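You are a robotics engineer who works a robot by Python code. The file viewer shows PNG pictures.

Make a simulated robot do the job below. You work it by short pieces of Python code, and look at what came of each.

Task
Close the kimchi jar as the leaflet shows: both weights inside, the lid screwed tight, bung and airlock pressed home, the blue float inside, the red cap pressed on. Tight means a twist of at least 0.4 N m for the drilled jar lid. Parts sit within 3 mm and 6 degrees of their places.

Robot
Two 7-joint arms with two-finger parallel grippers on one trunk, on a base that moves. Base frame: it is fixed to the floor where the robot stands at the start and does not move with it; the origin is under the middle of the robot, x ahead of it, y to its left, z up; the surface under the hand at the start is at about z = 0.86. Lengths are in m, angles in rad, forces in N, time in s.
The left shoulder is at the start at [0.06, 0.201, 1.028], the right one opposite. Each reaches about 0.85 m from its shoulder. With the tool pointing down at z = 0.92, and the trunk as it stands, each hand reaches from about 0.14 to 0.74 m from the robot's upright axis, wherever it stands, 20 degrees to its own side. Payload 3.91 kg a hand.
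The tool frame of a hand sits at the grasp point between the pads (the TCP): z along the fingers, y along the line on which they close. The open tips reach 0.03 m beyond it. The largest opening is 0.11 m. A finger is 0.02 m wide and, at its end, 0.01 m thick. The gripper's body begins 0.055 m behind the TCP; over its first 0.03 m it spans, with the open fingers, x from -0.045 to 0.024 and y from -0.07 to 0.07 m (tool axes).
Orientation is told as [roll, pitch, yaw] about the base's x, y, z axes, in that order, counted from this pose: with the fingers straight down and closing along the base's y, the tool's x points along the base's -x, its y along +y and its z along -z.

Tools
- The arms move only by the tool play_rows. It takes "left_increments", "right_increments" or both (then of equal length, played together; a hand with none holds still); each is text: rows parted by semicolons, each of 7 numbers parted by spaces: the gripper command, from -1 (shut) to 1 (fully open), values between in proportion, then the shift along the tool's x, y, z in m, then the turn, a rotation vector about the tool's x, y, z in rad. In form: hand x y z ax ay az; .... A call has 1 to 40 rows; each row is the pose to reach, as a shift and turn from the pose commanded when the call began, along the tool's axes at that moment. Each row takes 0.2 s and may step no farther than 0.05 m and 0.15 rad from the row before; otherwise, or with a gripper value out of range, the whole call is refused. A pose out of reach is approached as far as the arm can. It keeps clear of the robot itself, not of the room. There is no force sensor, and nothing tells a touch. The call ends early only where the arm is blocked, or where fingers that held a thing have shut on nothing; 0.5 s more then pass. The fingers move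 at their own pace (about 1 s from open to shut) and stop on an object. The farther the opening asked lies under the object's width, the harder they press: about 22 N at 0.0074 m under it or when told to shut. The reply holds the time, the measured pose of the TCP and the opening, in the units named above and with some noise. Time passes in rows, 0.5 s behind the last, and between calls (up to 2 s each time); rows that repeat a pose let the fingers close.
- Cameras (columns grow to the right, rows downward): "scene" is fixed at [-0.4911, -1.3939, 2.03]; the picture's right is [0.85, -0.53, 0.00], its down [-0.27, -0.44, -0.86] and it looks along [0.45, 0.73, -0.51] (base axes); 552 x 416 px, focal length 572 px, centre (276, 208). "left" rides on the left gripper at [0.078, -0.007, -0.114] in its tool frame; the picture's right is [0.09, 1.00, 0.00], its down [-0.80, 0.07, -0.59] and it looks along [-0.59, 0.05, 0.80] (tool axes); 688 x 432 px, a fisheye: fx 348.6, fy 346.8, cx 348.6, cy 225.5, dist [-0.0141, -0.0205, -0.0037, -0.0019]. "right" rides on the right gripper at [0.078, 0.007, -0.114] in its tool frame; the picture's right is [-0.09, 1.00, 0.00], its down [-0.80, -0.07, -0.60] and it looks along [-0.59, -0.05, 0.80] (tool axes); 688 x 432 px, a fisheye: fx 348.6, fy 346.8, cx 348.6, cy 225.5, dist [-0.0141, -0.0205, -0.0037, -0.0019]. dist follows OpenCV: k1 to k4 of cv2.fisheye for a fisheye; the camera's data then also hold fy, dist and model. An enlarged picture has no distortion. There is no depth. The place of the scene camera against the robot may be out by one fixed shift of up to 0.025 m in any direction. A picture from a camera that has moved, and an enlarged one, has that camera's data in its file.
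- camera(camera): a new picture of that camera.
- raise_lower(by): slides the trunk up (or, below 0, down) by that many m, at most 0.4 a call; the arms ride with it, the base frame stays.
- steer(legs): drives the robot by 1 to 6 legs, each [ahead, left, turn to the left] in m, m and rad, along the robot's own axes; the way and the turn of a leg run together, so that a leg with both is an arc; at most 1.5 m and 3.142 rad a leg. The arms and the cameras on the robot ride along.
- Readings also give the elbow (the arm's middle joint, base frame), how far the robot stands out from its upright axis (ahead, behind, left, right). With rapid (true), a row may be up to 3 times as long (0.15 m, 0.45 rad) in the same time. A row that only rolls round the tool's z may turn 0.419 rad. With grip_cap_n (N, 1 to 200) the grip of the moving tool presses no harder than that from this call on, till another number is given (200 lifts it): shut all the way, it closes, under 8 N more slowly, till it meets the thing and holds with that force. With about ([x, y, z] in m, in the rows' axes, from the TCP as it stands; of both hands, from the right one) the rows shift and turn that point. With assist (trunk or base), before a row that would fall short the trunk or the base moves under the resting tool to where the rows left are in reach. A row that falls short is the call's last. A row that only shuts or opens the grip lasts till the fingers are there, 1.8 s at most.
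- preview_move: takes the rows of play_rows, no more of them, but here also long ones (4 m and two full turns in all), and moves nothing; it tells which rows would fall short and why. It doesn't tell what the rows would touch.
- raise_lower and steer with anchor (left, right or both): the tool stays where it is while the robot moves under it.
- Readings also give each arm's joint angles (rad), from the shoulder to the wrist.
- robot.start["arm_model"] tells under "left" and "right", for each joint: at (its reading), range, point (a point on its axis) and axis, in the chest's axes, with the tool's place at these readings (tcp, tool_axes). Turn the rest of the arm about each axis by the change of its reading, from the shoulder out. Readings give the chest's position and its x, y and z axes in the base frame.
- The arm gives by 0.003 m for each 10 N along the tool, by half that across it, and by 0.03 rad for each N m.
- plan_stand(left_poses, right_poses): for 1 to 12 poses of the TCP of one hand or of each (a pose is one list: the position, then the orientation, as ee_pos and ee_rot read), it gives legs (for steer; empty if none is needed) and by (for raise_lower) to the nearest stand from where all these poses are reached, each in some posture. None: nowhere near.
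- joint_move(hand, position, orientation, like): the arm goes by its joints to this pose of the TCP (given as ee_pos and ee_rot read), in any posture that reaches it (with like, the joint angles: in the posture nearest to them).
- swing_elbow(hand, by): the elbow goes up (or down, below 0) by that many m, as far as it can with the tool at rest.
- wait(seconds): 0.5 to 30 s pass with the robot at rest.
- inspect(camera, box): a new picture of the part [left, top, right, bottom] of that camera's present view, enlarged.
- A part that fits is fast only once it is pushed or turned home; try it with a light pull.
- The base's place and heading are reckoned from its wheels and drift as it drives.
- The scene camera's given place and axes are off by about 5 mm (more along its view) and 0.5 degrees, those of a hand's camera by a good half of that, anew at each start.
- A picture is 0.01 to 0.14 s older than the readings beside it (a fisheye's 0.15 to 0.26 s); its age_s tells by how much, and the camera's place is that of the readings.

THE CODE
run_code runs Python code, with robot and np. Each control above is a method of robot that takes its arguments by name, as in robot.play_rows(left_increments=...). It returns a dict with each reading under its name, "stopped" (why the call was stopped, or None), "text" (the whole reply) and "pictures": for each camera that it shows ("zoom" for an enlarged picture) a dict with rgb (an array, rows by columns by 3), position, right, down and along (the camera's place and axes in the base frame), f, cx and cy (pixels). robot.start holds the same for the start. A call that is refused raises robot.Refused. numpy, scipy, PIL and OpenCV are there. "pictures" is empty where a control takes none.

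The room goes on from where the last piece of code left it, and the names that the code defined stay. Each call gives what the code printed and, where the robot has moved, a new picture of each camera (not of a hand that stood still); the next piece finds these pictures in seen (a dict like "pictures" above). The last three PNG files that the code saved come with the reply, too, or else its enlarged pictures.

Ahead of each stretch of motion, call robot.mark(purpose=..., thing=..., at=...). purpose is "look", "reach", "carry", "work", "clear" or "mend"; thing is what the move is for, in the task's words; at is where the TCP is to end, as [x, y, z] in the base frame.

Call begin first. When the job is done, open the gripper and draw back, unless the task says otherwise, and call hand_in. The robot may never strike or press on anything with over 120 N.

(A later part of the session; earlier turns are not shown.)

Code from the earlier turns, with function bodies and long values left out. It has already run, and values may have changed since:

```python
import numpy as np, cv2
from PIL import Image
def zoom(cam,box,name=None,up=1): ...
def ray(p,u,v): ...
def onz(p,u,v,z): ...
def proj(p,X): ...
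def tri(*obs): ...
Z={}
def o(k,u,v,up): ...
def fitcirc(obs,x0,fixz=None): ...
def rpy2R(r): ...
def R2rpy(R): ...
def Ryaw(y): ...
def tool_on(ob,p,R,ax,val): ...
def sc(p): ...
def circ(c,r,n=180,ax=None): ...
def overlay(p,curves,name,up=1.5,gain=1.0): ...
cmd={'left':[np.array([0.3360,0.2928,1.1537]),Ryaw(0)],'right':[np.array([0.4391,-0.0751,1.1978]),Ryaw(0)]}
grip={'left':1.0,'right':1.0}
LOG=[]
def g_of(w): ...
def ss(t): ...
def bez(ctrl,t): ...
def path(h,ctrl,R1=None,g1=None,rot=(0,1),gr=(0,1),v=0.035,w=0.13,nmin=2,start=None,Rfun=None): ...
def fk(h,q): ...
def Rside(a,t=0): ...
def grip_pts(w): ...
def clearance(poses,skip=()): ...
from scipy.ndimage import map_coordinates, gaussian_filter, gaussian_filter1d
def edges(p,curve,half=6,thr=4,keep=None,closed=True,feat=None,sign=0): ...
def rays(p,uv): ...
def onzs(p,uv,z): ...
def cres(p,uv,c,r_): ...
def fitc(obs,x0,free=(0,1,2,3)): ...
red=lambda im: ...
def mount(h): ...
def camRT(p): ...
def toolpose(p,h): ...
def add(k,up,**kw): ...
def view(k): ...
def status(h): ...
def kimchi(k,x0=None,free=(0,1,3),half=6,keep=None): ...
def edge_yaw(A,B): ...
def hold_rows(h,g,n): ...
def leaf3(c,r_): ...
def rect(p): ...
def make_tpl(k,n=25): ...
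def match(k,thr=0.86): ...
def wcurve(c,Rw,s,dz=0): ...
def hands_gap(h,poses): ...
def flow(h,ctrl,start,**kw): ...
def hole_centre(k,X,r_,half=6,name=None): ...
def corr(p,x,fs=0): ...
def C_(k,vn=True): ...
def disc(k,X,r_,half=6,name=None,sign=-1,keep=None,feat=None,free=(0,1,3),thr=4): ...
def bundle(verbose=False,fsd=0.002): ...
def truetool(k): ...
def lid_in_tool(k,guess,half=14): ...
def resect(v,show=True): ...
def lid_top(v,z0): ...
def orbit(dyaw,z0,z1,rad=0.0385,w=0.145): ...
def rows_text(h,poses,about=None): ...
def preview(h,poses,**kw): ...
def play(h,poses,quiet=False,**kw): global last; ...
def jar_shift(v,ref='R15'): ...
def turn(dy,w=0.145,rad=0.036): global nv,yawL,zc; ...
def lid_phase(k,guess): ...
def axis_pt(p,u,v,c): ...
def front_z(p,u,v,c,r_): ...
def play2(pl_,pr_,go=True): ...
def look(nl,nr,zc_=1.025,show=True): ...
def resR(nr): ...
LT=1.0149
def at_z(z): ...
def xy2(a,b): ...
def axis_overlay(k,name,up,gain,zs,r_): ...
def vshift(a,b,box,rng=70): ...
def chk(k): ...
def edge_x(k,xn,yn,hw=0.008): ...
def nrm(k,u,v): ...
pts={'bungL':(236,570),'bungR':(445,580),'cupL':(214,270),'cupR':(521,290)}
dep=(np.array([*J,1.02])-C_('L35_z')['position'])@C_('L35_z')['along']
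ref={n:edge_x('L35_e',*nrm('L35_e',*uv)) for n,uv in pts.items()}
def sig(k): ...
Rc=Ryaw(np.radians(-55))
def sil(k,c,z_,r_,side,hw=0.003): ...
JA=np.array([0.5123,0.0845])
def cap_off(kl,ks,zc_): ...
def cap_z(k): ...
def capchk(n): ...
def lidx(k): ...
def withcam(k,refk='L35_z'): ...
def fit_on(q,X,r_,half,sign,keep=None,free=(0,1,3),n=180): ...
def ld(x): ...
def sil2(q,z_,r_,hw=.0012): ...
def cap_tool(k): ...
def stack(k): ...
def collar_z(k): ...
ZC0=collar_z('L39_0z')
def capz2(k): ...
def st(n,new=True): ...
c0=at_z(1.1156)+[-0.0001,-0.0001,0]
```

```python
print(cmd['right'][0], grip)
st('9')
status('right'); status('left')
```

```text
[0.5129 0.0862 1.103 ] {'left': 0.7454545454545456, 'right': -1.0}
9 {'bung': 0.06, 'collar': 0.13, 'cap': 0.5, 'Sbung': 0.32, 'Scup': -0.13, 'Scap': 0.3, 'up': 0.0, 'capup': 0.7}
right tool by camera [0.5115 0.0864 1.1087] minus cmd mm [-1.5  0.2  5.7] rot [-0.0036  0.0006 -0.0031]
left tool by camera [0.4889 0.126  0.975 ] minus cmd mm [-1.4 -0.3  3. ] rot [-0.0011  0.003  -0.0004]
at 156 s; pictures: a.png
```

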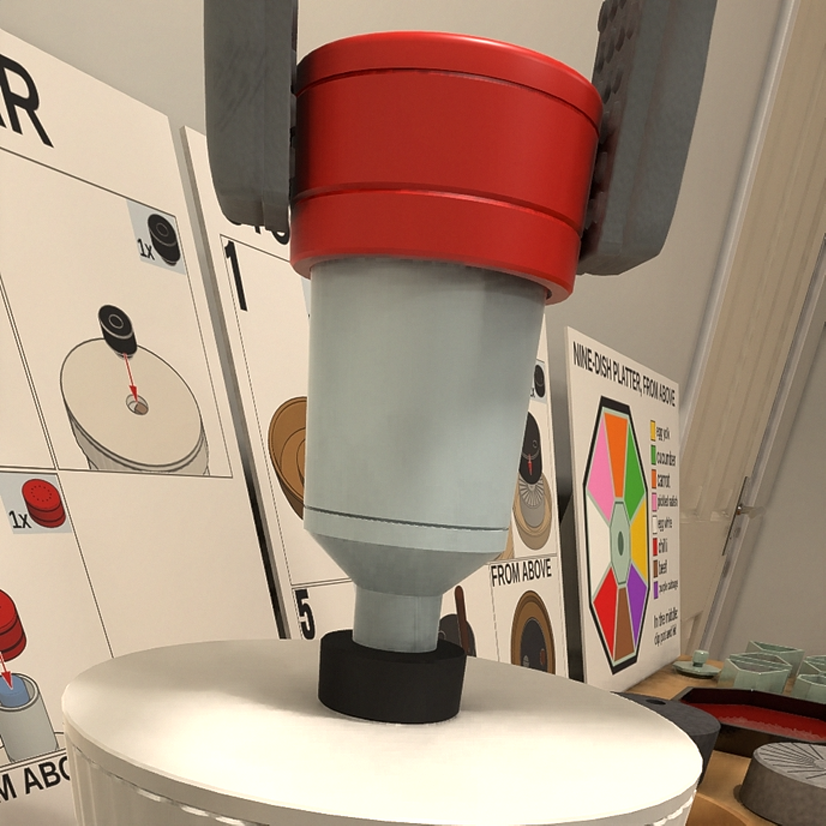

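```python
tgt=np.array([0.5133,0.0865,1.100])
robot.mark(purpose='work',thing='red cap',at=tgt.tolist())
ps=path('right',[tgt],Rc,-1,v=0.006)
print(len(ps))
r=play('right',ps,grip_cap_n=200)
st('10'); status('right')
```

```text
2
right t 156.4 cmd [0.5133 0.0865 1.1   ] err mm [-1.3 -0.2  8.8] rot err [-0.003 -0.005 -0.001] w 0.0417 q [-0.89, 0.977, -0.592, 0.749, 0.171, 1.676, 1.452]
10 {'bung': 0.05, 'collar': 0.08, 'cap': 0.09, 'Sbung': 0.33, 'Scup': -0.12, 'Scap': 0.28, 'up': -0.05, 'capup': -0.15}
right tool by camera [0.5113 0.0868 1.108 ] minus cmd mm [-2.   0.3  8. ] rot [-0.0026 -0.0044 -0.0027]
at 156 s; pictures: scene, left, a.png
```

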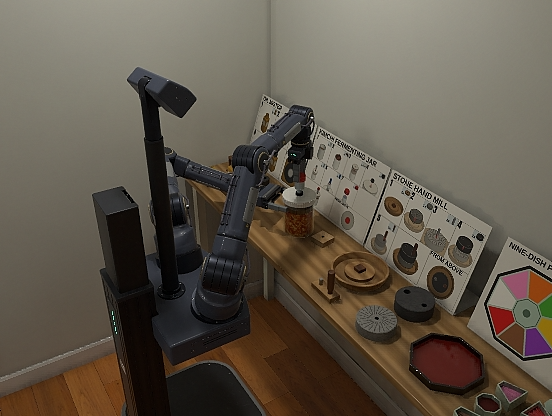

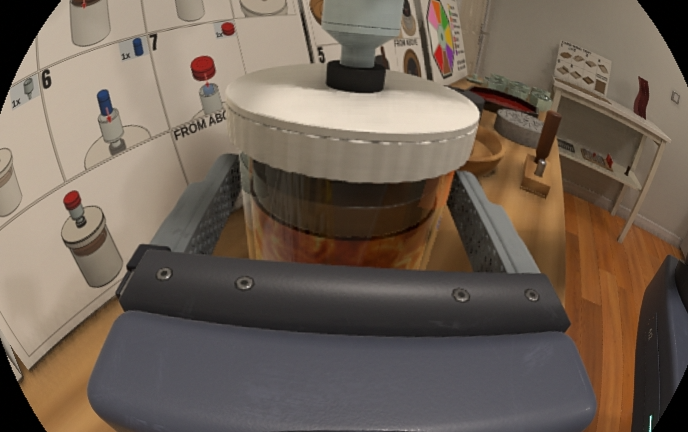

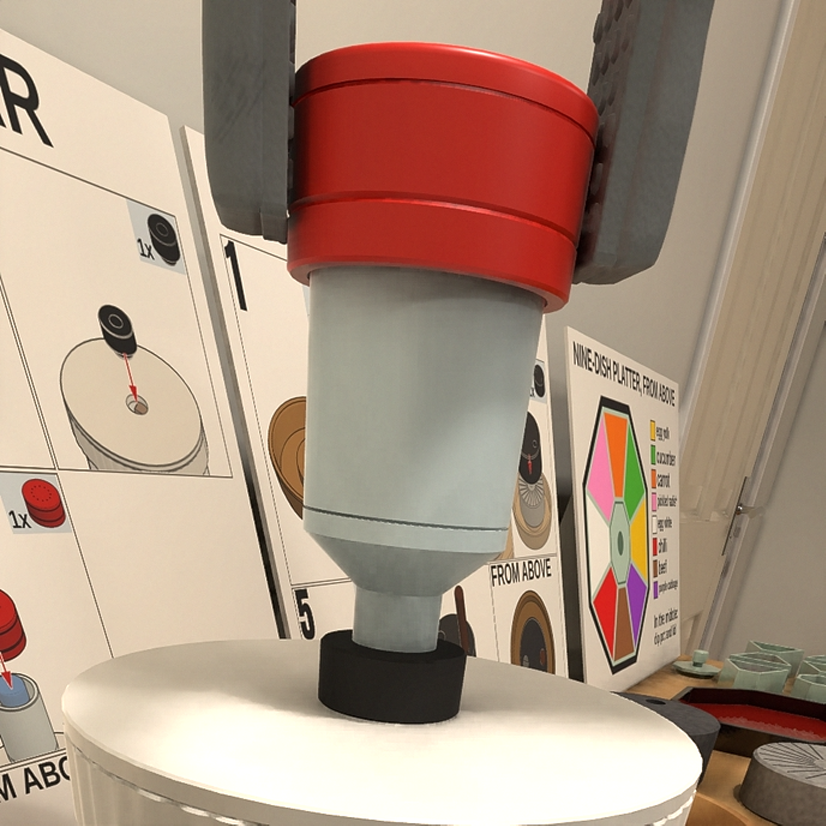

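```python
print(pts, dep)
keys=[k for k in Z if k.startswith('L3') and Z[k]['rgb'].shape==Z['L39_10z']['rgb'].shape and abs(Z[k]['f']-Z['L39_10z']['f'])<1]
for k in keys:
    try:
        print(k,sil2(withcam(k),LT+.005,.014,.0018),{n:round(float((edge_x(k,*nrm('L35_e',*uv))-ref[n])*dep*1000),2) for n,uv in pts.items()})
    except Exception as e: print(k,e)
Image.fromarray(Z['L39_10z']['rgb']).save('a.png'); Image.fromarray(Z['L35_m']['rgb']).save('b.png')
```

```text
{'bungL': (236, 570), 'bungR': (445, 580), 'cupL': (214, 270), 'cupR': (521, 290)} 0.15307852965992622
L33_z (np.float64(-0.06), np.float64(28.06)) {'bungL': -0.03, 'bungR': 0.12, 'cupL': -0.83, 'cupR': -1.16}
L33_z2 (np.float64(-0.06), np.float64(28.06)) {'bungL': -0.03, 'bungR': 0.12, 'cupL': -0.83, 'cupR': -1.18}
L34_z (np.float64(-0.05), np.float64(28.04)) {'bungL': -0.01, 'bungR': 0.12, 'cupL': 0.06, 'cupR': -0.07}
L34_z2 (np.float64(-0.56), np.float64(28.04)) {'bungL': -0.56, 'bungR': -0.4, 'cupL': -0.81, 'cupR': -0.15}
L34_z3 (np.float64(-0.56), np.float64(28.04)) {'bungL': -0.56, 'bungR': -0.4, 'cupL': -0.81, 'cupR': -0.15}
L35_z (np.float64(-0.29), np.float64(25.34)) {'bungL': 0.59, 'bungR': -0.96, 'cupL': -0.84, 'cupR': -1.2}
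L35_a (np.float64(-0.07), np.float64(27.98)) {'bungL': 0.01, 'bungR': 0.08, 'cupL': 0.07, 'cupR': 0.07}
L35_b (np.float64(-0.11), np.float64(27.96)) {'bungL': -0.05, 'bungR': 0.01, 'cupL': -0.15, 'cupR': -0.1}
L35_c (np.float64(-0.53), np.float64(30.02)) {'bungL': -0.68, 'bungR': -0.66, 'cupL': -1.05, 'cupR': -0.1}
L35_d (np.float64(-0.54), np.float64(28.0)) {'bungL': -0.47, 'bungR': -0.4, 'cupL': -0.66, 'cupR': -0.08}
L35_e (np.float64(-0.1), np.float64(27.91)) {'bungL': 0.0, 'bungR': 0.0, 'cupL': 0.0, 'cupR': 0.0}
L35_f (np.float64(-0.14), np.float64(27.86)) {'bungL': 0.0, 'bungR': -0.06, 'cupL': -0.09, 'cupR': -0.48}
L35_g (np.float64(-0.13), np.float64(27.85)) {'bungL': 0.0, 'bungR': -0.06, 'cupL': -0.07, 'cupR': -0.48}
L35_h (np.float64(-0.16), np.float64(27.9)) {'bungL': -0.05, 'bungR': -0.06, 'cupL': -0.24, 'cupR': 0.01}
L35_i (np.float64(-0.16), np.float64(27.9)) {'bungL': -0.05, 'bungR': -0.06, 'cupL': -0.24, 'cupR': 0.01}
L35_j (np.float64(-0.55), np.float64(27.91)) {'bungL': -0.47, 'bungR': -0.45, 'cupL': -0.74, 'cupR': -1.18}
L35_k (np.float64(-0.14), np.float64(27.86)) {'bungL': -0.01, 'bungR': -0.07, 'cupL': -0.04, 'cupR': -0.41}
L35_l (np.float64(-0.12), np.float64(27.82)) {'bungL': 0.02, 'bungR': -0.07, 'cupL': 0.09, 'cupR': -0.39}
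L35_m (np.float64(-0.12), np.float64(27.82)) {'bungL': 0.02, 'bungR': -0.07, 'cupL': 0.08, 'cupR': -0.36}
L36_s (np.float64(-0.13), np.float64(27.81)) {'bungL': 0.02, 'bungR': -0.09, 'cupL': 0.09, 'cupR': 0.13}
L37_sa (np.float64(-0.12), np.float64(27.79)) {'bungL': 0.03, 'bungR': -0.09, 'cupL': 0.22, 'cupR': 0.45}
L37_sb (np.float64(0.11), np.float64(27.78)) {'bungL': 0.29, 'bungR': 0.17, 'cupL': 0.64, 'cupR': 0.16}
L37_sc (np.float64(0.07), np.float64(27.72)) {'bungL': 0.26, 'bungR': 0.09, 'cupL': 0.4, 'cupR': 0.35}
L39_0z (np.float64(0.07), np.float64(27.72)) {'bungL': 0.26, 'bungR': 0.09, 'cupL': 0.39, 'cupR': 0.15}
L39_1z (np.float64(0.07), np.float64(27.72)) {'bungL': 0.26, 'bungR': 0.09, 'cupL': 0.38, 'cupR': 0.35}
L39_2z (np.float64(0.07), np.float64(27.72)) {'bungL': 0.26, 'bungR': 0.07, 'cupL': 0.4, 'cupR': 0.33}
L39_3z (np.float64(0.08), np.float64(27.72)) {'bungL': 0.29, 'bungR': 0.1, 'cupL': 0.54, 'cupR': 0.06}
L39_4z (np.float64(0.07), np.float64(27.72)) {'bungL': 0.27, 'bungR': 0.07, 'cupL': 0.43, 'cupR': 0.32}
L39_5z (np.float64(0.07), np.float64(27.72)) {'bungL': 0.26, 'bungR': 0.07, 'cupL': 0.4, 'cupR': 0.32}
L39_6z (np.float64(0.07), np.float64(27.72)) {'bungL': 0.26, 'bungR': 0.07, 'cupL': 0.4, 'cupR': 0.31}
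L39_7z (np.float64(0.05), np.float64(27.72)) {'bungL': 0.25, 'bungR': 0.06, 'cupL': 0.31, 'cupR': 0.07}
L39_8z (np.float64(0.06), np.float64(27.7)) {'bungL': 0.27, 'bungR': 0.07, 'cupL': 0.43, 'cupR': 0.04}
L39_9z (np.float64(0.06), np.float64(27.7)) {'bungL': 0.27, 'bungR': 0.07, 'cupL': 0.43, 'cupR': 0.04}
L39_10z (np.float64(0.05), np.float64(27.7)) {'bungL': 0.24, 'bungR': 0.05, 'cupL': 0.36, 'cupR': 0.02}
at 156 s; pictures: a.png, b.png
```

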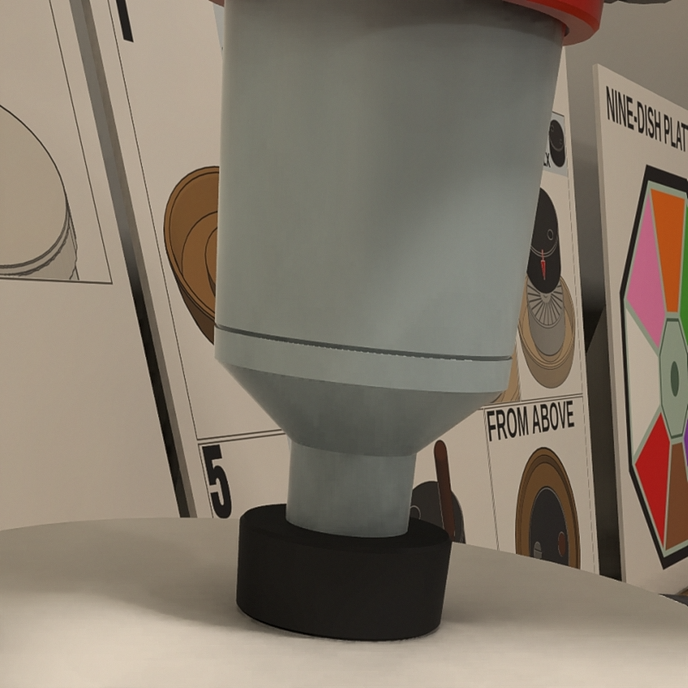

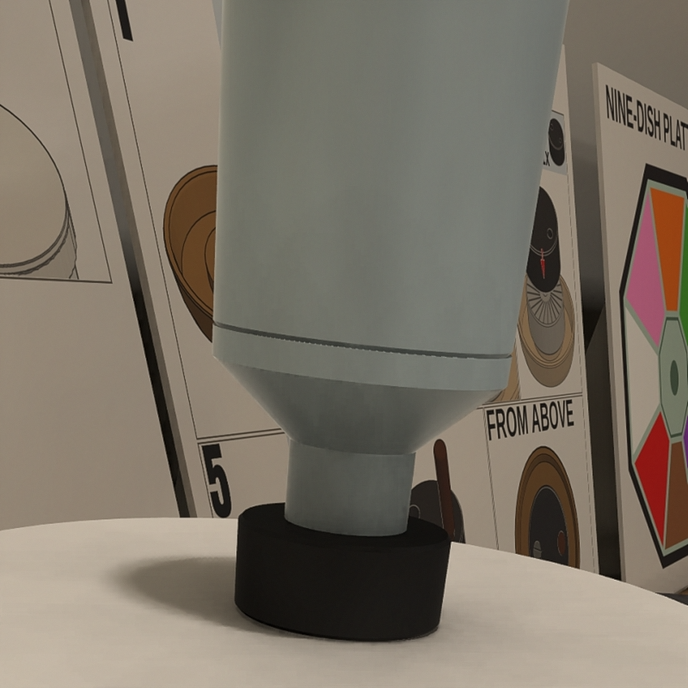

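```python
for k in ['L37_z','L37_y','L37_a','L37_b','L37_c','L38_z','L39_0','L39_9','L39_10']:
    p=Z[k]; print(k,p['rgb'].shape,round(p['f'],1),round(p['cx'],1),round(p['cy'],1))
def shift_patch(k0,k1,box):
    # lateral shift (px of k0) of a patch, by least squares after warping k1 to k0's intrinsics
    a,b=Z[k0],Z[k1]; g0=cv2.cvtColor(a['rgb'],cv2.COLOR_RGB2GRAY).astype(float); g1=cv2.cvtColor(b['rgb'],cv2.COLOR_RGB2GRAY).astype(float)
    u,v=np.meshgrid(np.arange(box[0],box[2]),np.arange(box[1],box[3])); A=g0[v,u]; A=(A-A.mean())/A.std(); best=[]
    for dx in np.arange(-4,4.01,.05):
        uu=((u+.5+dx-a['cx'])/a['f'])*b['f']+b['cx']-.5; vv=((v+.5-a['cy'])/a['f'])*b['f']+b['cy']-.5
        B=map_coordinates(g1,[vv,uu],order=3); B=(B-B.mean())/(B.std()+1e-9); best.append(((A*B).mean(),dx))
    c,dx=max(best); return round(dx/a['f']*dep*1000,2),round(c,3)
bx={'lidL':[42,575,64,600],'lidR':[572,628,596,650],'bungL':[258,545,275,575],'bungR':[378,555,396,585],'bg':[470,270,520,380],'bg2':[180,210,210,270]}
for k in ['L37_a','L37_b','L37_c','L39_0','L39_9','L39_10']:
    try: print(k,{n:shift_patch('L39_0',k,b) for n,b in bx.items()})
    except Exception as e: print(k,e)
```

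```text
L37_z (688, 688, 3) 663.8 311.0 869.7
L37_y (688, 688, 3) 663.8 311.0 869.7
L37_a (688, 688, 3) 663.8 311.0 869.7
L37_b (688, 688, 3) 663.8 311.0 869.7
L37_c (688, 688, 3) 663.8 311.0 869.7
L38_z (688, 688, 3) 1786.4 335.0 1307.2
L39_0 (688, 688, 3) 663.8 311.0 869.7
L39_9 (688, 688, 3) 663.8 311.0 869.7
L39_10 (688, 688, 3) 663.8 311.0 869.7
L37_a {'lidL': (np.float64(-0.08), np.float64(0.958)), 'lidR': (np.float64(0.16), np.float64(0.996)), 'bungL': (np.float64(-0.22), np.float64(0.998)), 'bungR': (np.float64(-0.16), np.float64(0.999)), 'bg': (np.float64(0.08), np.float64(0.987)), 'bg2': (np.float64(0.05), np.float64(0.996))}
L37_b {'lidL': (np.float64(-0.07), np.float64(0.945)), 'lidR': (np.float64(0.09), np.float64(0.993)), 'bungL': (np.float64(0.02), np.float64(0.999)), 'bungR': (np.float64(0.08), np.float64(0.997)), 'bg': (np.float64(-0.07), np.float64(0.99)), 'bg2': (np.float64(-0.07), np.float64(0.993))}
L37_c {'lidL': (np.float64(-0.0), np.float64(0.99)), 'lidR': (np.float64(-0.0), np.float64(1.0)), 'bungL': (np.float64(-0.0), np.float64(1.0)), 'bungR': (np.float64(-0.0), np.float64(1.0)), 'bg': (np.float64(-0.0), np.float64(0.999)), 'bg2': (np.float64(-0.0), np.float64(1.0))}
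L39_0 {'lidL': (np.float64(-0.0), np.float64(1.0)), 'lidR': (np.float64(-0.0), np.float64(1.0)), 'bungL': (np.float64(-0.0), np.float64(1.0)), 'bungR': (np.float64(-0.0), np.float64(1.0)), 'bg': (np.float64(-0.0), np.float64(1.0)), 'bg2': (np.float64(-0.0), np.float64(1.0))}
L39_9 {'lidL': (np.float64(0.06), np.float64(0.973)), 'lidR': (np.float64(-0.03), np.float64(0.998)), 'bungL': (np.float64(-0.0), np.float64(1.0)), 'bungR': (np.float64(-0.01), np.float64(0.999)), 'bg': (np.float64(-0.09), np.float64(0.985)), 'bg2': (np.float64(-0.08), np.float64(0.992))}
L39_10 {'lidL': (np.float64(0.07), np.float64(0.958)), 'lidR': (np.float64(-0.07), np.float64(0.998)), 'bungL': (np.float64(-0.01), np.float64(0.999)), 'bungR': (np.float64(-0.03), np.float64(0.999)), 'bg': (np.float64(-0.13), np.float64(0.983)), 'bg2': (np.float64(-0.1), np.float64(0.992))}
at 156 s; pictures: none, as the robot has not moved
```

```python
for c,r_,_ in LOG:
    if r_.get('clock',0)>75 and 'right_ee_pos' in r_:
        p=c['right'][0]; e=(np.array(r_['right_ee_pos'])-p)*1000
        print(r_['clock'],np.round(p,4),np.round(e,1),r_['right_gripper_width'])
for k in keys:
    try: print(k,round((collar_z(k)-ZC0)*1000,2),vshift('L35_e',k,[400,730,640,830]),{a:b for a,b in Z[k].items() if a in('age_s','clock','t')})
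    except Exception as e: print(k,e)
```

```text
80.0 [ 0.3824 -0.0119  0.945 ] [-2.4 -0.4  1.5] 0.0492
80.9 [ 0.3824 -0.0119  0.945 ] [-2.4 -0.4  1.5] 0.0492
83.2 [ 0.3833 -0.0107  0.8993] [-1.   0.1  0.5] 0.0269
86.1 [0.5124 0.0871 1.058 ] [-0.6  0.   0.3] 0.0269
87.7 [0.5129 0.0882 1.0415] [-0.8 -1.1  6.3] 0.0269
88.2 [0.5129 0.0882 1.0462] [-0.7 -1.   1.6] 0.0269
89.7 [0.5129 0.0882 1.0505] [-2.4 -0.9  0.1] 0.028
90.4 [0.5129 0.0882 1.0505] [-0.1 -0.7  2.1] 0.0398
92.8 [ 0.5472 -0.0219  0.985 ] [-1.2 -1.2  1.2] 0.0568
95.0 [ 0.5474 -0.0225  0.9437] [-1.3 -0.7  0.7] 0.0345
98.1 [0.5129 0.0882 1.113 ] [-1.8 -0.2 -0.4] 0.0345
99.0 [0.5134 0.0861 1.105 ] [-0.8 -0.7  1.3] 0.0345
100.7 [0.5129 0.0868 1.0816] [-1.2 -0.2  5.5] 0.0345
101.2 [0.5129 0.0868 1.0862] [-1.   0.1  0.9] 0.0345
102.5 [0.5129 0.0868 1.0925] [-0.9 -0.7 -0.2] 0.0353
104.1 [0.5129 0.0868 1.104 ] [-0.1 -1.5  0.2] 0.0343
105.8 [0.5129 0.0868 1.0785] [-1.4  0.   7.1] 0.0343
106.9 [0.5129 0.0868 1.0887] [-0.9 -0.6  1.1] 0.0343
109.7 [0.5129 0.0868 1.0965] [-0.7  0.8  0.9] 0.0343
111.1 [0.5136 0.0866 1.0862] [-1.  -0.1  2.5] 0.0343
112.4 [0.5136 0.0866 1.0785] [-1.6 -0.3  7.7] 0.0346
113.5 [0.5134 0.0865 1.085 ] [-1.1 -0.2  1.2] 0.0343
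114.5 [0.5134 0.0865 1.085 ] [-0.9 -0.2  1.1] 0.0353
115.5 [0.5134 0.0865 1.0873] [ 0.  -0.9  1.4] 0.0351
115.9 [0.5134 0.0865 1.0881] [-2.   0.3 -0.1] 0.0351
119.1 [0.5136 0.0866 1.0865] [-0.6 -0.1  2.3] 0.0342
120.2 [0.5136 0.0866 1.0785] [-0.9 -0.8  7.4] 0.0342
121.3 [0.5136 0.0866 1.083 ] [0.2 0.1 0.3] 0.0522
124.0 [ 0.4368 -0.0599  0.955 ] [-0.4 -0.5  0.7] 0.0431
126.6 [ 0.4361 -0.0594  0.9195] [-0.1 -0.3  0.3] 0.0184
129.7 [0.513  0.0866 1.144 ] [-2.   0.2  0.9] 0.0184
131.4 [0.5143 0.0871 1.1105] [-1.8 -0.2  0.3] 0.0184
132.5 [0.5133 0.0865 1.109 ] [-1.6 -0.   1.9] 0.0343
135.3 [ 0.5278 -0.097   0.94  ] [-1.7 -0.5  0.5] 0.0624
137.9 [ 0.5285 -0.0968  0.896 ] [-1.4 -0.4  1.1] 0.0418
141.2 [0.5137 0.0865 1.121 ] [-1.6  0.9 -0.4] 0.0418
141.6 [0.5127 0.0863 1.1175] [-0.8  0.9 -0.7] 0.0418
143.1 [0.5124 0.0858 1.1105] [-0.6  0.1  1.7] 0.0418
144.3 [0.5125 0.0862 1.103 ] [-0.3  0.1  8.7] 0.0418
145.7 [0.5128 0.0864 1.1075] [-1.3  0.4  0.6] 0.0569
147.3 [0.5126 0.0862 1.1085] [-1.8  0.9  1.9] 0.0418
150.1 [0.5126 0.0862 1.1165] [-1.   1.1  0.3] 0.0418
151.3 [0.5131 0.0865 1.1105] [-1.9  0.3  4.6] 0.0418
152.2 [0.5128 0.0862 1.1145] [-1.5 -0.7  1.9] 0.0418
152.7 [0.5127 0.0861 1.1156] [-1.4 -0.6  0.9] 0.0418
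153.9 [0.5127 0.0861 1.1105] [-1.9 -0.4  0.5] 0.0418
154.6 [0.5127 0.0861 1.107 ] [-1.7  0.9  3.6] 0.0418
155.6 [0.5129 0.0862 1.103 ] [-0.7  0.1  5.8] 0.0419
156.4 [0.5133 0.0865 1.1   ] [-1.3 -0.2  8.8] 0.0417
L33_z 3.1 (0, 25, 0.71) {'age_s': 0.197}
L33_z2 3.05 (15, 26, 0.65) {'age_s': 0.179}
L34_z 0.0 (1, 44, 0.99) {'age_s': 0.178}
L34_z2 3.65 (-15, 14, 0.82) {'age_s': 0.176}
L34_z3 3.65 (-15, 14, 0.82) {'age_s': 0.176}
L35_z 15.45 (-7, 66, 0.65) {'age_s': 0.175}
L35_a -0.1 (0, 0, 0.99) {'age_s': 0.173}
L35_b 0.85 (1, -8, 0.95) {'age_s': 0.172}
L35_c 10.4 (-2, -70, 0.4) {'age_s': 0.203}
L35_d 1.05 (-2, -9, 0.92) {'age_s': 0.202}
L35_e -0.05 (0, 0, 1.0) {'age_s': 0.201}
L35_f 0.05 (0, -1, 0.99) {'age_s': 0.199}
L35_g 0.05 (0, -1, 0.99) {'age_s': 0.182}
L35_h 1.7 (1, -14, 0.89) {'age_s': 0.198}
L35_i 1.7 (1, -14, 0.89) {'age_s': 0.198}
L35_j 2.95 (-15, -24, 0.82) {'age_s': 0.195}
L35_k 0.0 (0, 0, 0.99) {'age_s': 0.194}
L35_l 0.05 (0, -1, 0.98) {'age_s': 0.177}
L35_m 0.05 (0, -1, 0.99) {'age_s': 0.191}
L36_s 0.05 (-1, -1, 0.98) {'age_s': 0.181}
L37_sa 0.1 (0, -1, 0.98) {'age_s': 0.191}
L37_sb -0.1 (2, 0, 0.99) {'age_s': 0.173}
L37_sc 0.0 (1, 0, 0.99) {'age_s': 0.172}
L39_0z 0.0 (1, 0, 0.99) {'age_s': 0.172}
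L39_1z 0.0 (1, 0, 0.99) {'age_s': 0.171}
L39_2z 0.0 (1, 0, 0.99) {'age_s': 0.201}
L39_3z -0.05 (2, 0, 0.99) {'age_s': 0.2}
L39_4z 0.0 (1, 0, 0.99) {'age_s': 0.2}
L39_5z 0.0 (1, 0, 0.99) {'age_s': 0.199}
L39_6z 0.0 (1, 0, 0.99) {'age_s': 0.181}
L39_7z 0.0 (1, 0, 0.99) {'age_s': 0.198}
L39_8z 0.0 (1, 0, 0.99) {'age_s': 0.197}
L39_9z 0.0 (1, 0, 0.99) {'age_s': 0.197}
L39_10z -0.05 (1, 0, 1.0) {'age_s': 0.196}
at 156 s; pictures: none, as the robot has not moved
```

```python
tgt=np.array([0.5128,0.0863,1.1088])
robot.mark(purpose='work',thing='red cap',at=tgt.tolist())
ps=path('right',[tgt],Rc,-1,v=0.006)
print(len(ps))
r=play('right',ps)
st('11'); status('right')
```

```text
4
right t 157.7 cmd [0.5128 0.0863 1.1088] err mm [-0.5 -0.2  0. ] rot err [-0.002 -0.    -0.002] w 0.0417 q [-0.888, 0.976, -0.59, 0.749, 0.171, 1.681, 1.452]
11 {'bung': 0.04, 'collar': 0.07, 'cap': 0.09, 'Sbung': 0.41, 'Scup': 0.0, 'Scap': 0.43, 'up': 0.05, 'capup': -0.05}
right tool by camera [0.5132 0.0862 1.1085] minus cmd mm [ 0.4 -0.1 -0.3] rot [-0.0031  0.0007 -0.0024]
at 158 s; pictures: scene, left, a.png
```

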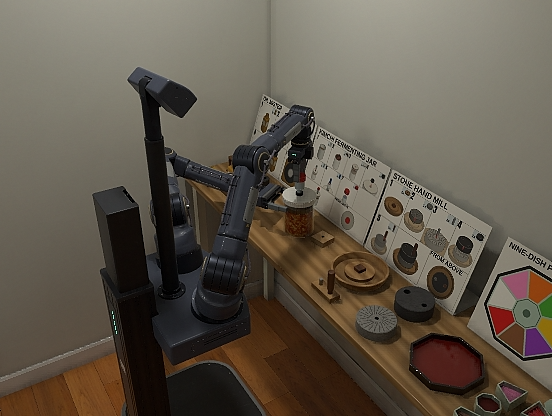

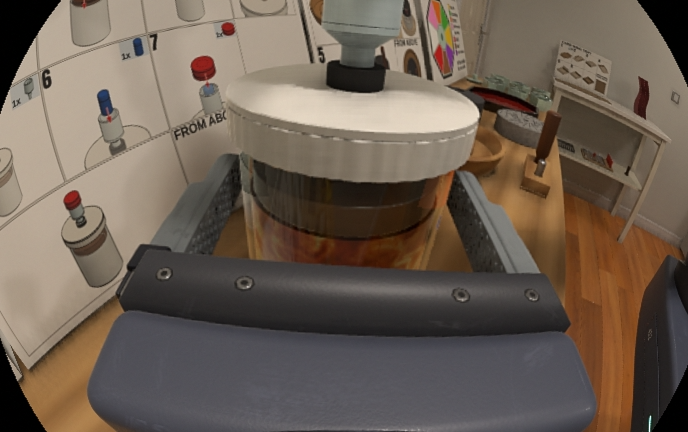

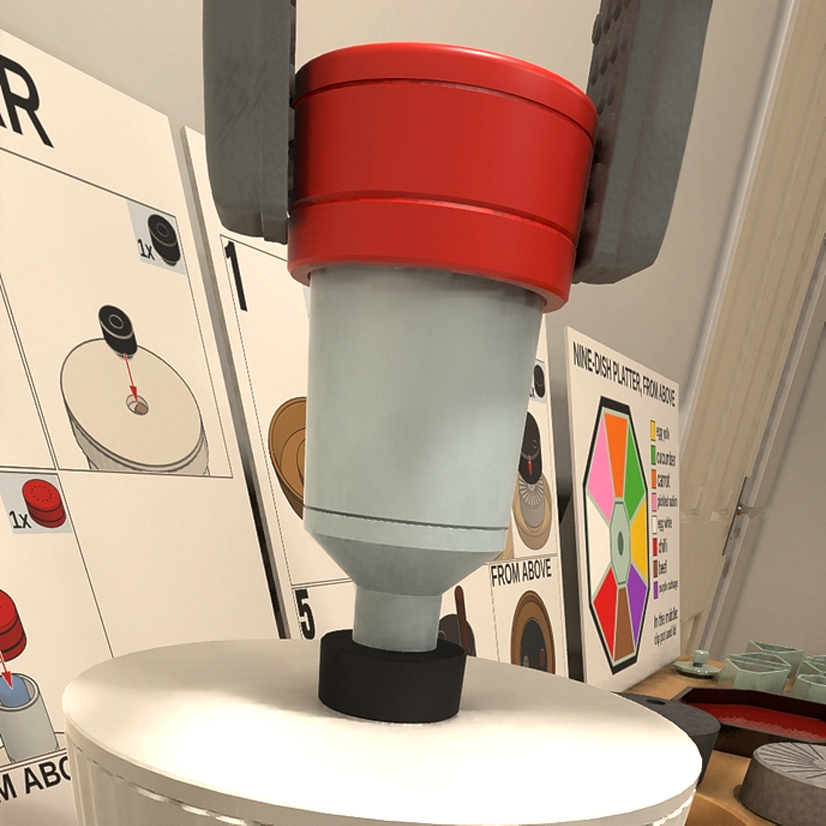

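```python
tgt=np.array([0.5127,0.0863,1.1100])
robot.mark(purpose='work',thing='red cap',at=tgt.tolist())
ps=path('right',[tgt],Rc,-1,v=0.006)
r=play('right',ps)
st('12'); status('right')
overlay(Z['L39_12z'],[],'b.png',1.2,1.5)
```

```text
right t 158.2 cmd [0.5127 0.0863 1.11  ] err mm [-0.3 -0.4 -1.1] rot err [-0.002 -0.001 -0.   ] w 0.0417 q [-0.888, 0.976, -0.59, 0.749, 0.171, 1.681, 1.452]
12 {'bung': 0.04, 'collar': 0.07, 'cap': 0.05, 'Sbung': 0.59, 'Scup': 0.08, 'Scap': 0.63, 'up': 0.05, 'capup': -0.05}
right tool by camera [0.5134 0.086  1.1086] minus cmd mm [ 0.7 -0.3 -1.4] rot [-0.0031  0.0012 -0.0021]
at 158 s; pictures: scene, left, a.png, b.png
```

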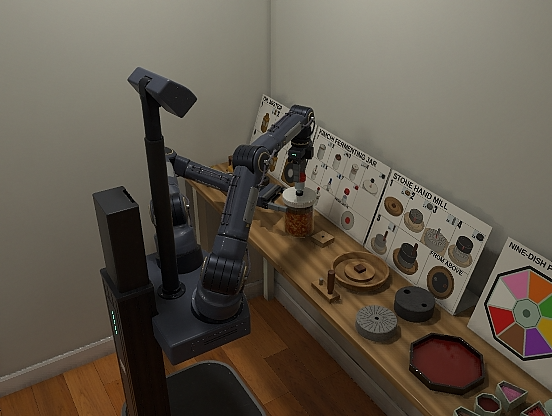

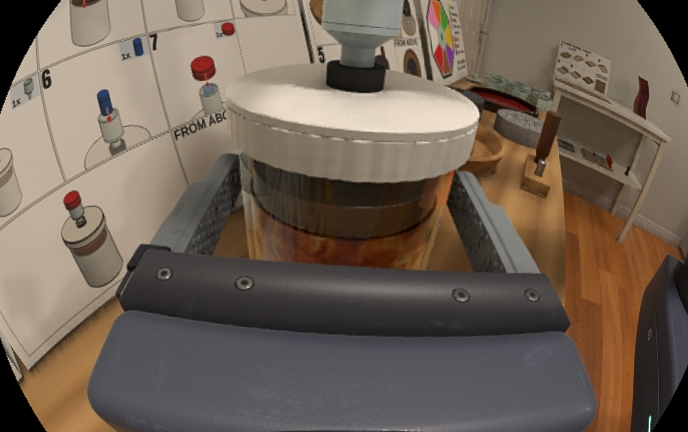

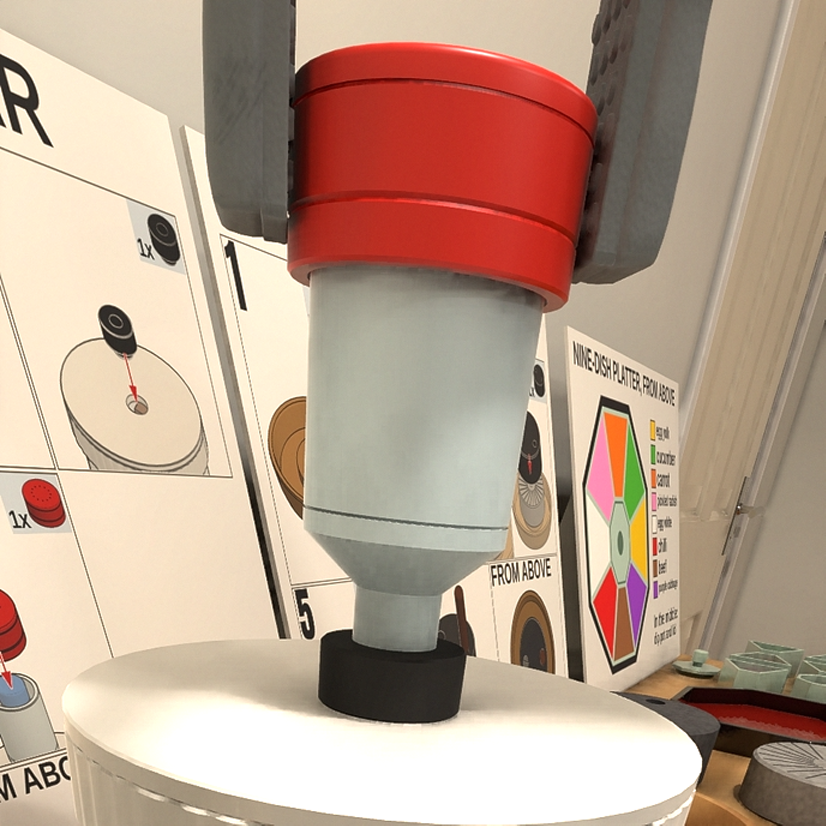

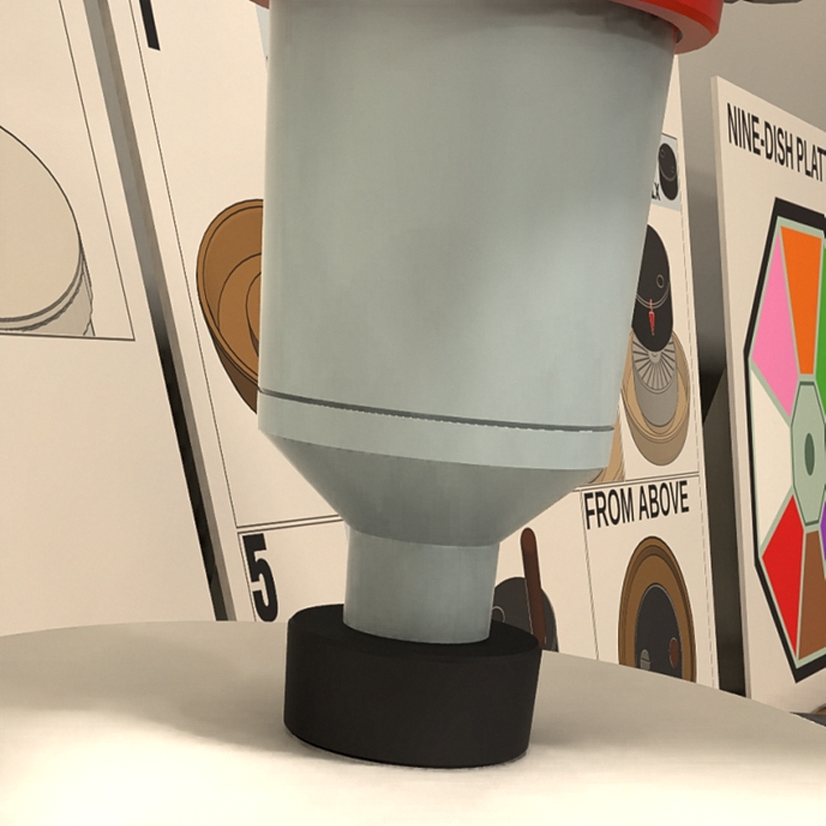

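```python
Image.fromarray(Z['S_12']['rgb']).resize((Z['S_12']['rgb'].shape[1]*2,Z['S_12']['rgb'].shape[0]*2),Image.LANCZOS).save('a.png')
for n in ['0','4','8','9','10','11','12']:
    k='S_'+n
    o=[]
    for z_,r_ in[(LT+.006,.014),(LT-.008,.055)]:
        a=sil(k,JA,z_,r_,-1,.004)[0]; b=sil(k,JA,z_,r_,1,.004)[0]; o.append((round(a*1000,2),round(b*1000,2)))
    print(k,o,sil2(withcam('L39_'+n+'z'),LT+.005,.014,.0018),{m:shift_patch('L39_10','L39_'+n,b)[0] for m,b in bx.items()})
d=np.abs(Z['S_12']['rgb'].astype(float)-Z['S_10']['rgb'].astype(float)); Image.fromarray(np.clip(d*6,0,255).astype(np.uint8)).save('b.png')
d=np.abs(Z['L39_12']['rgb'].astype(float)-Z['L39_11']['rgb'].astype(float)); Image.fromarray(np.clip(d*6,0,255).astype(np.uint8)).save('c.png')
```

```text
S_0 [(np.float64(-13.83), np.float64(14.13)), (np.float64(-58.7), np.float64(52.3))] (np.float64(0.07), np.float64(27.72)) {'lidL': np.float64(-0.06), 'lidR': np.float64(0.07), 'bungL': np.float64(0.01), 'bungR': np.float64(0.03), 'bg': np.float64(0.13), 'bg2': np.float64(0.1)}
S_4 [(np.float64(-13.7), np.float64(14.17)), (np.float64(-58.7), np.float64(52.07))] (np.float64(0.07), np.float64(27.72)) {'lidL': np.float64(-0.05), 'lidR': np.float64(0.05), 'bungL': np.float64(0.01), 'bungR': np.float64(0.02), 'bg': np.float64(0.06), 'bg2': np.float64(0.06)}
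S_8 [(np.float64(-13.6), np.float64(14.2)), (np.float64(-58.7), np.float64(53.23))] (np.float64(0.06), np.float64(27.7)) {'lidL': np.float64(-0.01), 'lidR': np.float64(0.02), 'bungL': np.float64(0.01), 'bungR': np.float64(0.02), 'bg': np.float64(0.03), 'bg2': np.float64(0.03)}
S_9 [(np.float64(-13.6), np.float64(14.2)), (np.float64(-58.7), np.float64(55.57))] (np.float64(0.06), np.float64(27.7)) {'lidL': np.float64(-0.01), 'lidR': np.float64(0.03), 'bungL': np.float64(0.01), 'bungR': np.float64(0.02), 'bg': np.float64(0.03), 'bg2': np.float64(0.02)}
S_10 [(np.float64(-13.57), np.float64(14.2)), (np.float64(-58.7), np.float64(52.83))] (np.float64(0.05), np.float64(27.7)) {'lidL': np.float64(-0.0), 'lidR': np.float64(-0.0), 'bungL': np.float64(-0.0), 'bungR': np.float64(-0.0), 'bg': np.float64(-0.0), 'bg2': np.float64(-0.0)}
S_11 [(np.float64(-13.5), np.float64(14.3)), (np.float64(-58.7), np.float64(54.1))] (np.float64(0.04), np.float64(27.67)) {'lidL': np.float64(0.08), 'lidR': np.float64(-0.08), 'bungL': np.float64(0.02), 'bungR': np.float64(-0.03), 'bg': np.float64(0.02), 'bg2': np.float64(0.03)}
S_12 [(np.float64(-13.37), np.float64(14.5)), (np.float64(-58.7), np.float64(58.17))] (np.float64(0.04), np.float64(27.65)) {'lidL': np.float64(0.08), 'lidR': np.float64(-0.09), 'bungL': np.float64(0.01), 'bungR': np.float64(-0.03), 'bg': np.float64(-0.01), 'bg2': np.float64(-0.0)}
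at 158 s; pictures: a.png, b.png, c.png
```

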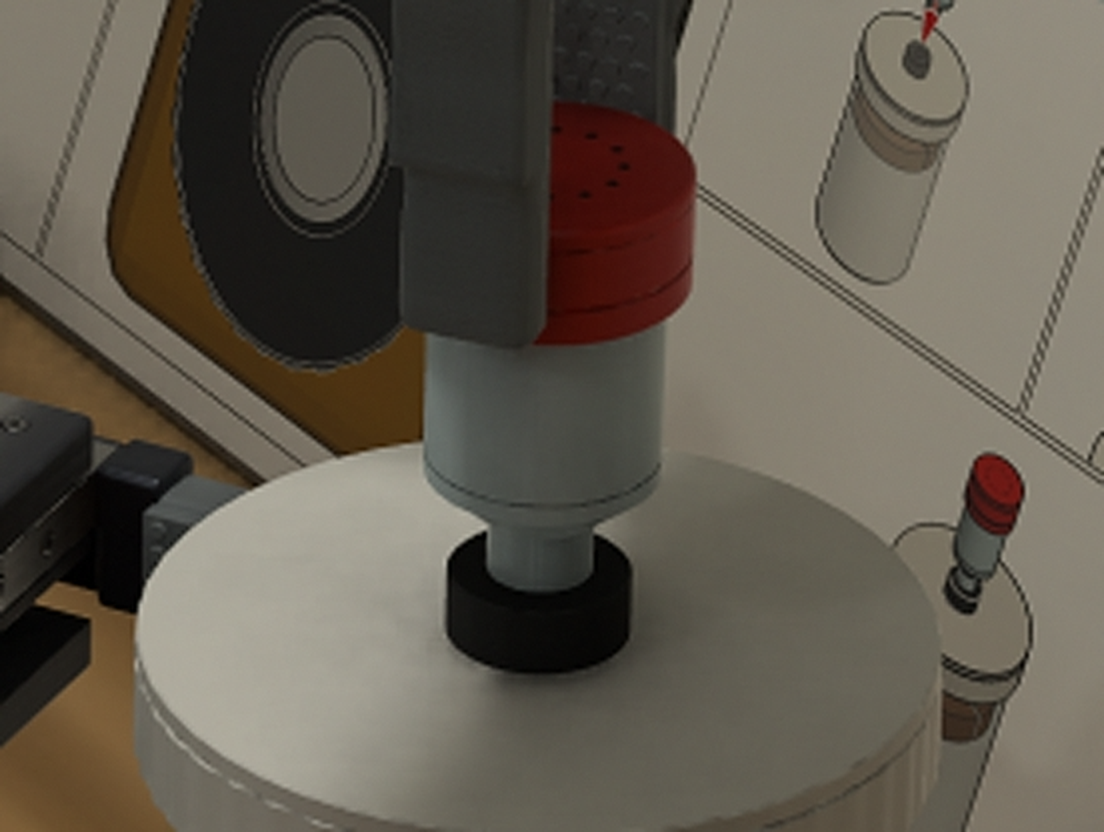

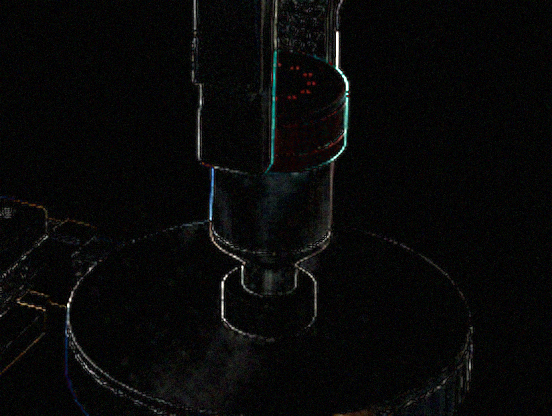

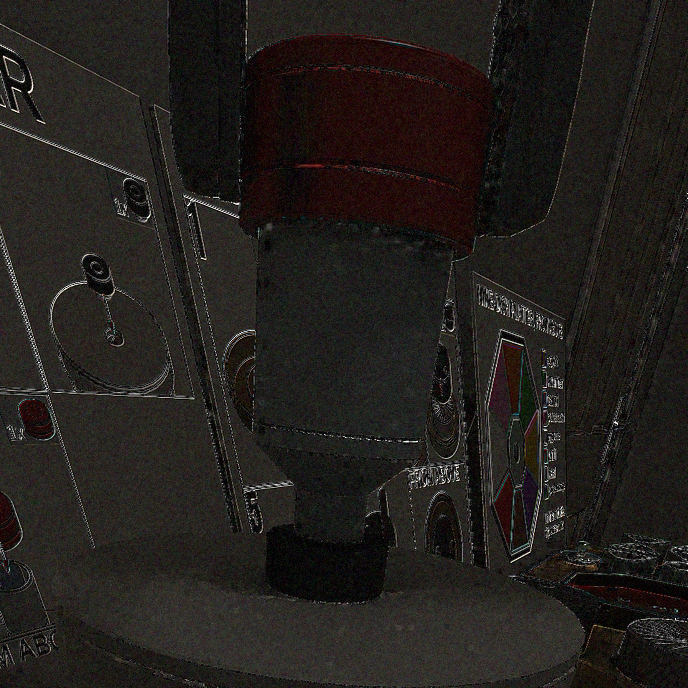

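```python
tgt=np.array([0.5126,0.0863,1.1113])
robot.mark(purpose='work',thing='red cap',at=tgt.tolist())
ps=path('right',[tgt],Rc,-1,v=0.006)
r=play('right',ps)
st('13'); status('right'); status('left')
```

```text
right t 159.0 cmd [0.5126 0.0863 1.1113] err mm [-0.2 -1.1 -0.5] rot err [-0.004 -0.001 -0.   ] w 0.0417 q [-0.888, 0.976, -0.59, 0.737, 0.169, 1.693, 1.454]
13 {'bung': 0.04, 'collar': 0.09, 'cap': 0.38, 'Sbung': 0.61, 'Scup': 0.0, 'Scap': 0.3, 'up': 0.0, 'capup': 4.25}
right tool by camera [0.5105 0.0863 1.1121] minus cmd mm [-2.1 -0.   0.8] rot [-0.0055  0.0003 -0.0024]
left tool by camera [0.4889 0.1263 0.975 ] minus cmd mm [-1.4 -0.1  3. ] rot [-0.0005  0.0034 -0.0013]
at 159 s; pictures: scene, right, left, a.png
```

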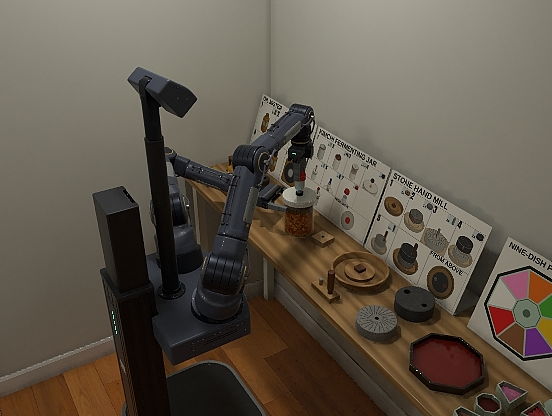

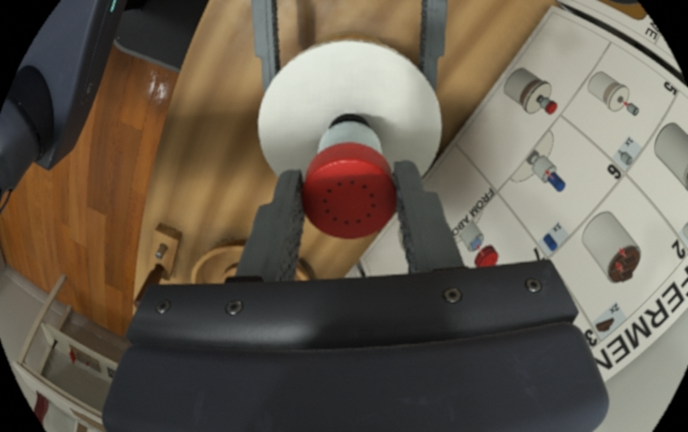

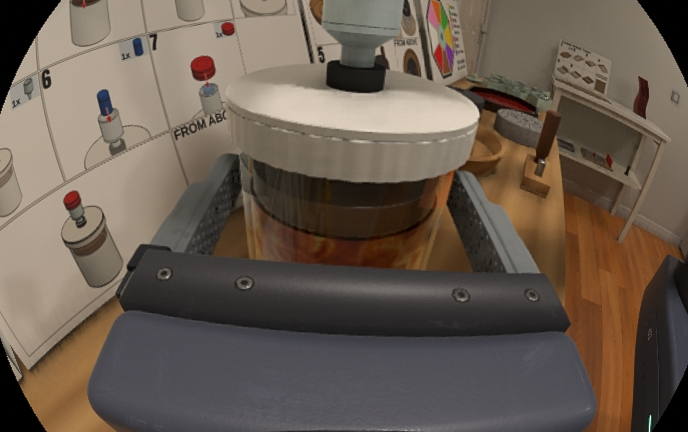

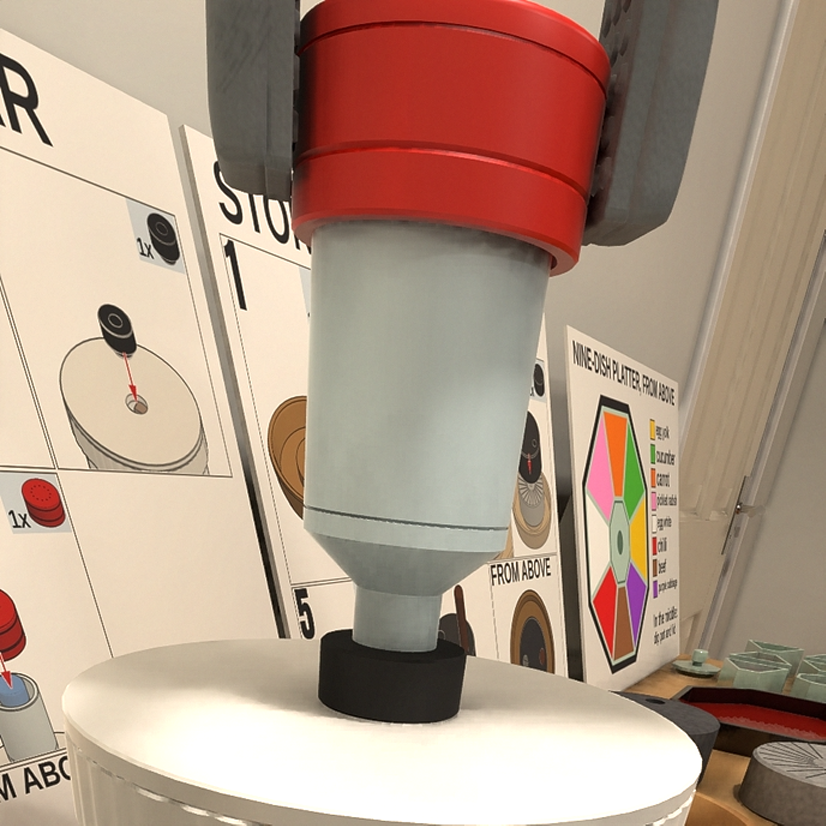

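```python
top=np.array([0.5128,0.0861,1.136]); tgt=np.array([0.5128,0.0859,1.1175])
robot.mark(purpose='work',thing='red cap',at=tgt.tolist())
p1=path('right',[top],Rc,-1,v=0.012); p2=path('right',[tgt],Rc,-1,v=0.008,start=p1[-1])
print(len(p1),len(p2))
r=play('right',p1+p2)
st('14'); status('right')
```

```text
5 5
right t 161.3 cmd [0.5128 0.0859 1.1175] err mm [-1.7 -1.5  0.8] rot err [-0.006  0.001 -0.   ] w 0.0417 q [-0.883, 0.976, -0.586, 0.716, 0.166, 1.712, 1.456]
14 {'bung': 0.04, 'collar': 0.09, 'cap': 0.83, 'Sbung': 0.64, 'Scup': 0.07, 'Scap': 1.22, 'up': 0.05, 'capup': 9.8}
right tool by camera [0.5114 0.0849 1.1173] minus cmd mm [-1.4 -1.  -0.2] rot [-0.0038  0.002  -0.0027]
at 161 s; pictures: scene, right, left, a.png
```

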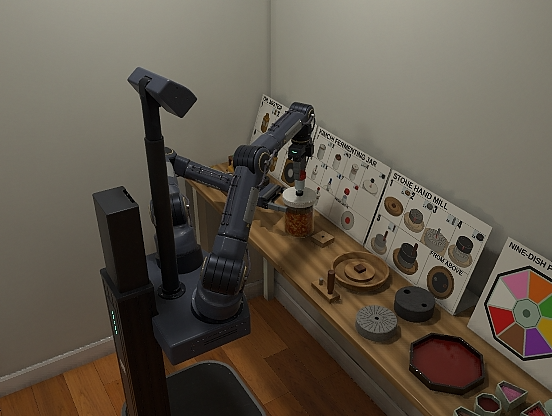

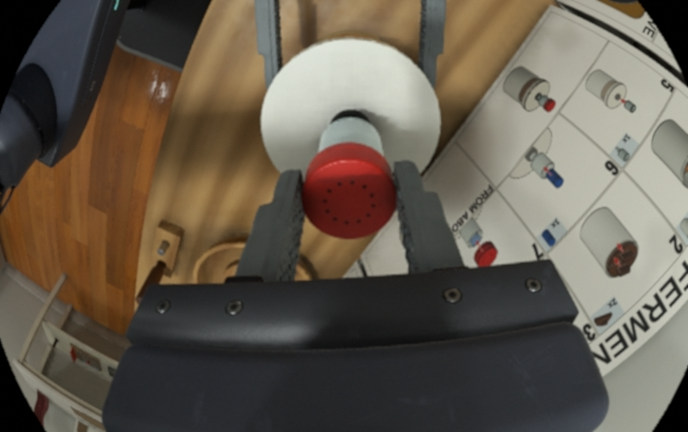

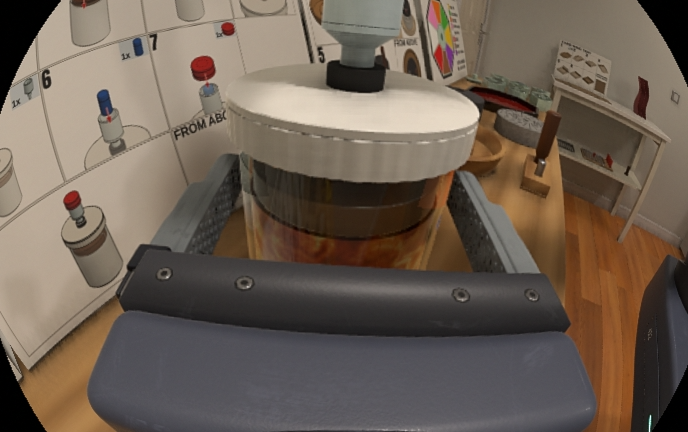

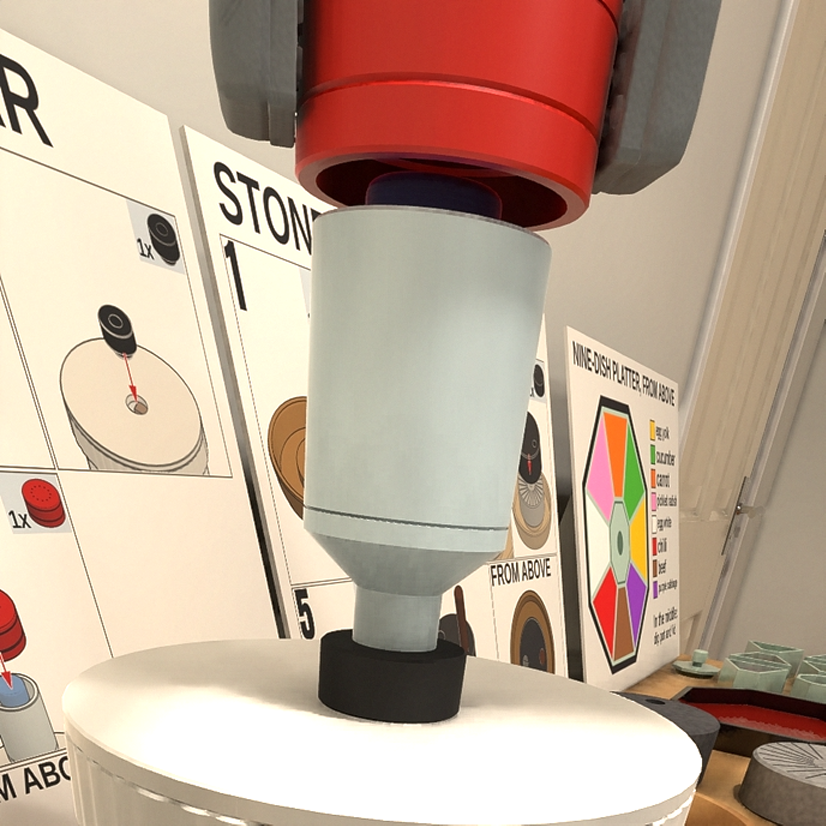

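```python
def off(o):
    d=np.linalg.solve([[-.866,-.5],[.85,-.53]],[o['cap']-o['collar'],o['Scap']-o['Sbung']-.03]); print('cap off mm',np.round(d,2)); return d
tgt=np.array([0.5129,0.0866,1.1163])
robot.mark(purpose='carry',thing='red cap',at=tgt.tolist())
r=play('right',path('right',[tgt],Rc,-1,v=0.006))
o=st('15'); off(o); status('right')
```

```text
right t 161.8 cmd [0.5129 0.0866 1.1163] err mm [-0.8 -0.3  0.9] rot err [-0.006  0.001 -0.   ] w 0.0417 q [-0.883, 0.977, -0.585, 0.714, 0.166, 1.712, 1.457]
15 {'bung': 0.04, 'collar': 0.09, 'cap': 0.72, 'Sbung': 0.66, 'Scup': 0.08, 'Scap': 0.3, 'up': 0.05, 'capup': 9.45}
cap off mm [-0.6  -0.22]
right tool by camera [0.5113 0.0849 1.117 ] minus cmd mm [-1.6 -1.7  0.7] rot [-0.0045  0.0003 -0.0045]
at 162 s; pictures: scene, left, a.png
```

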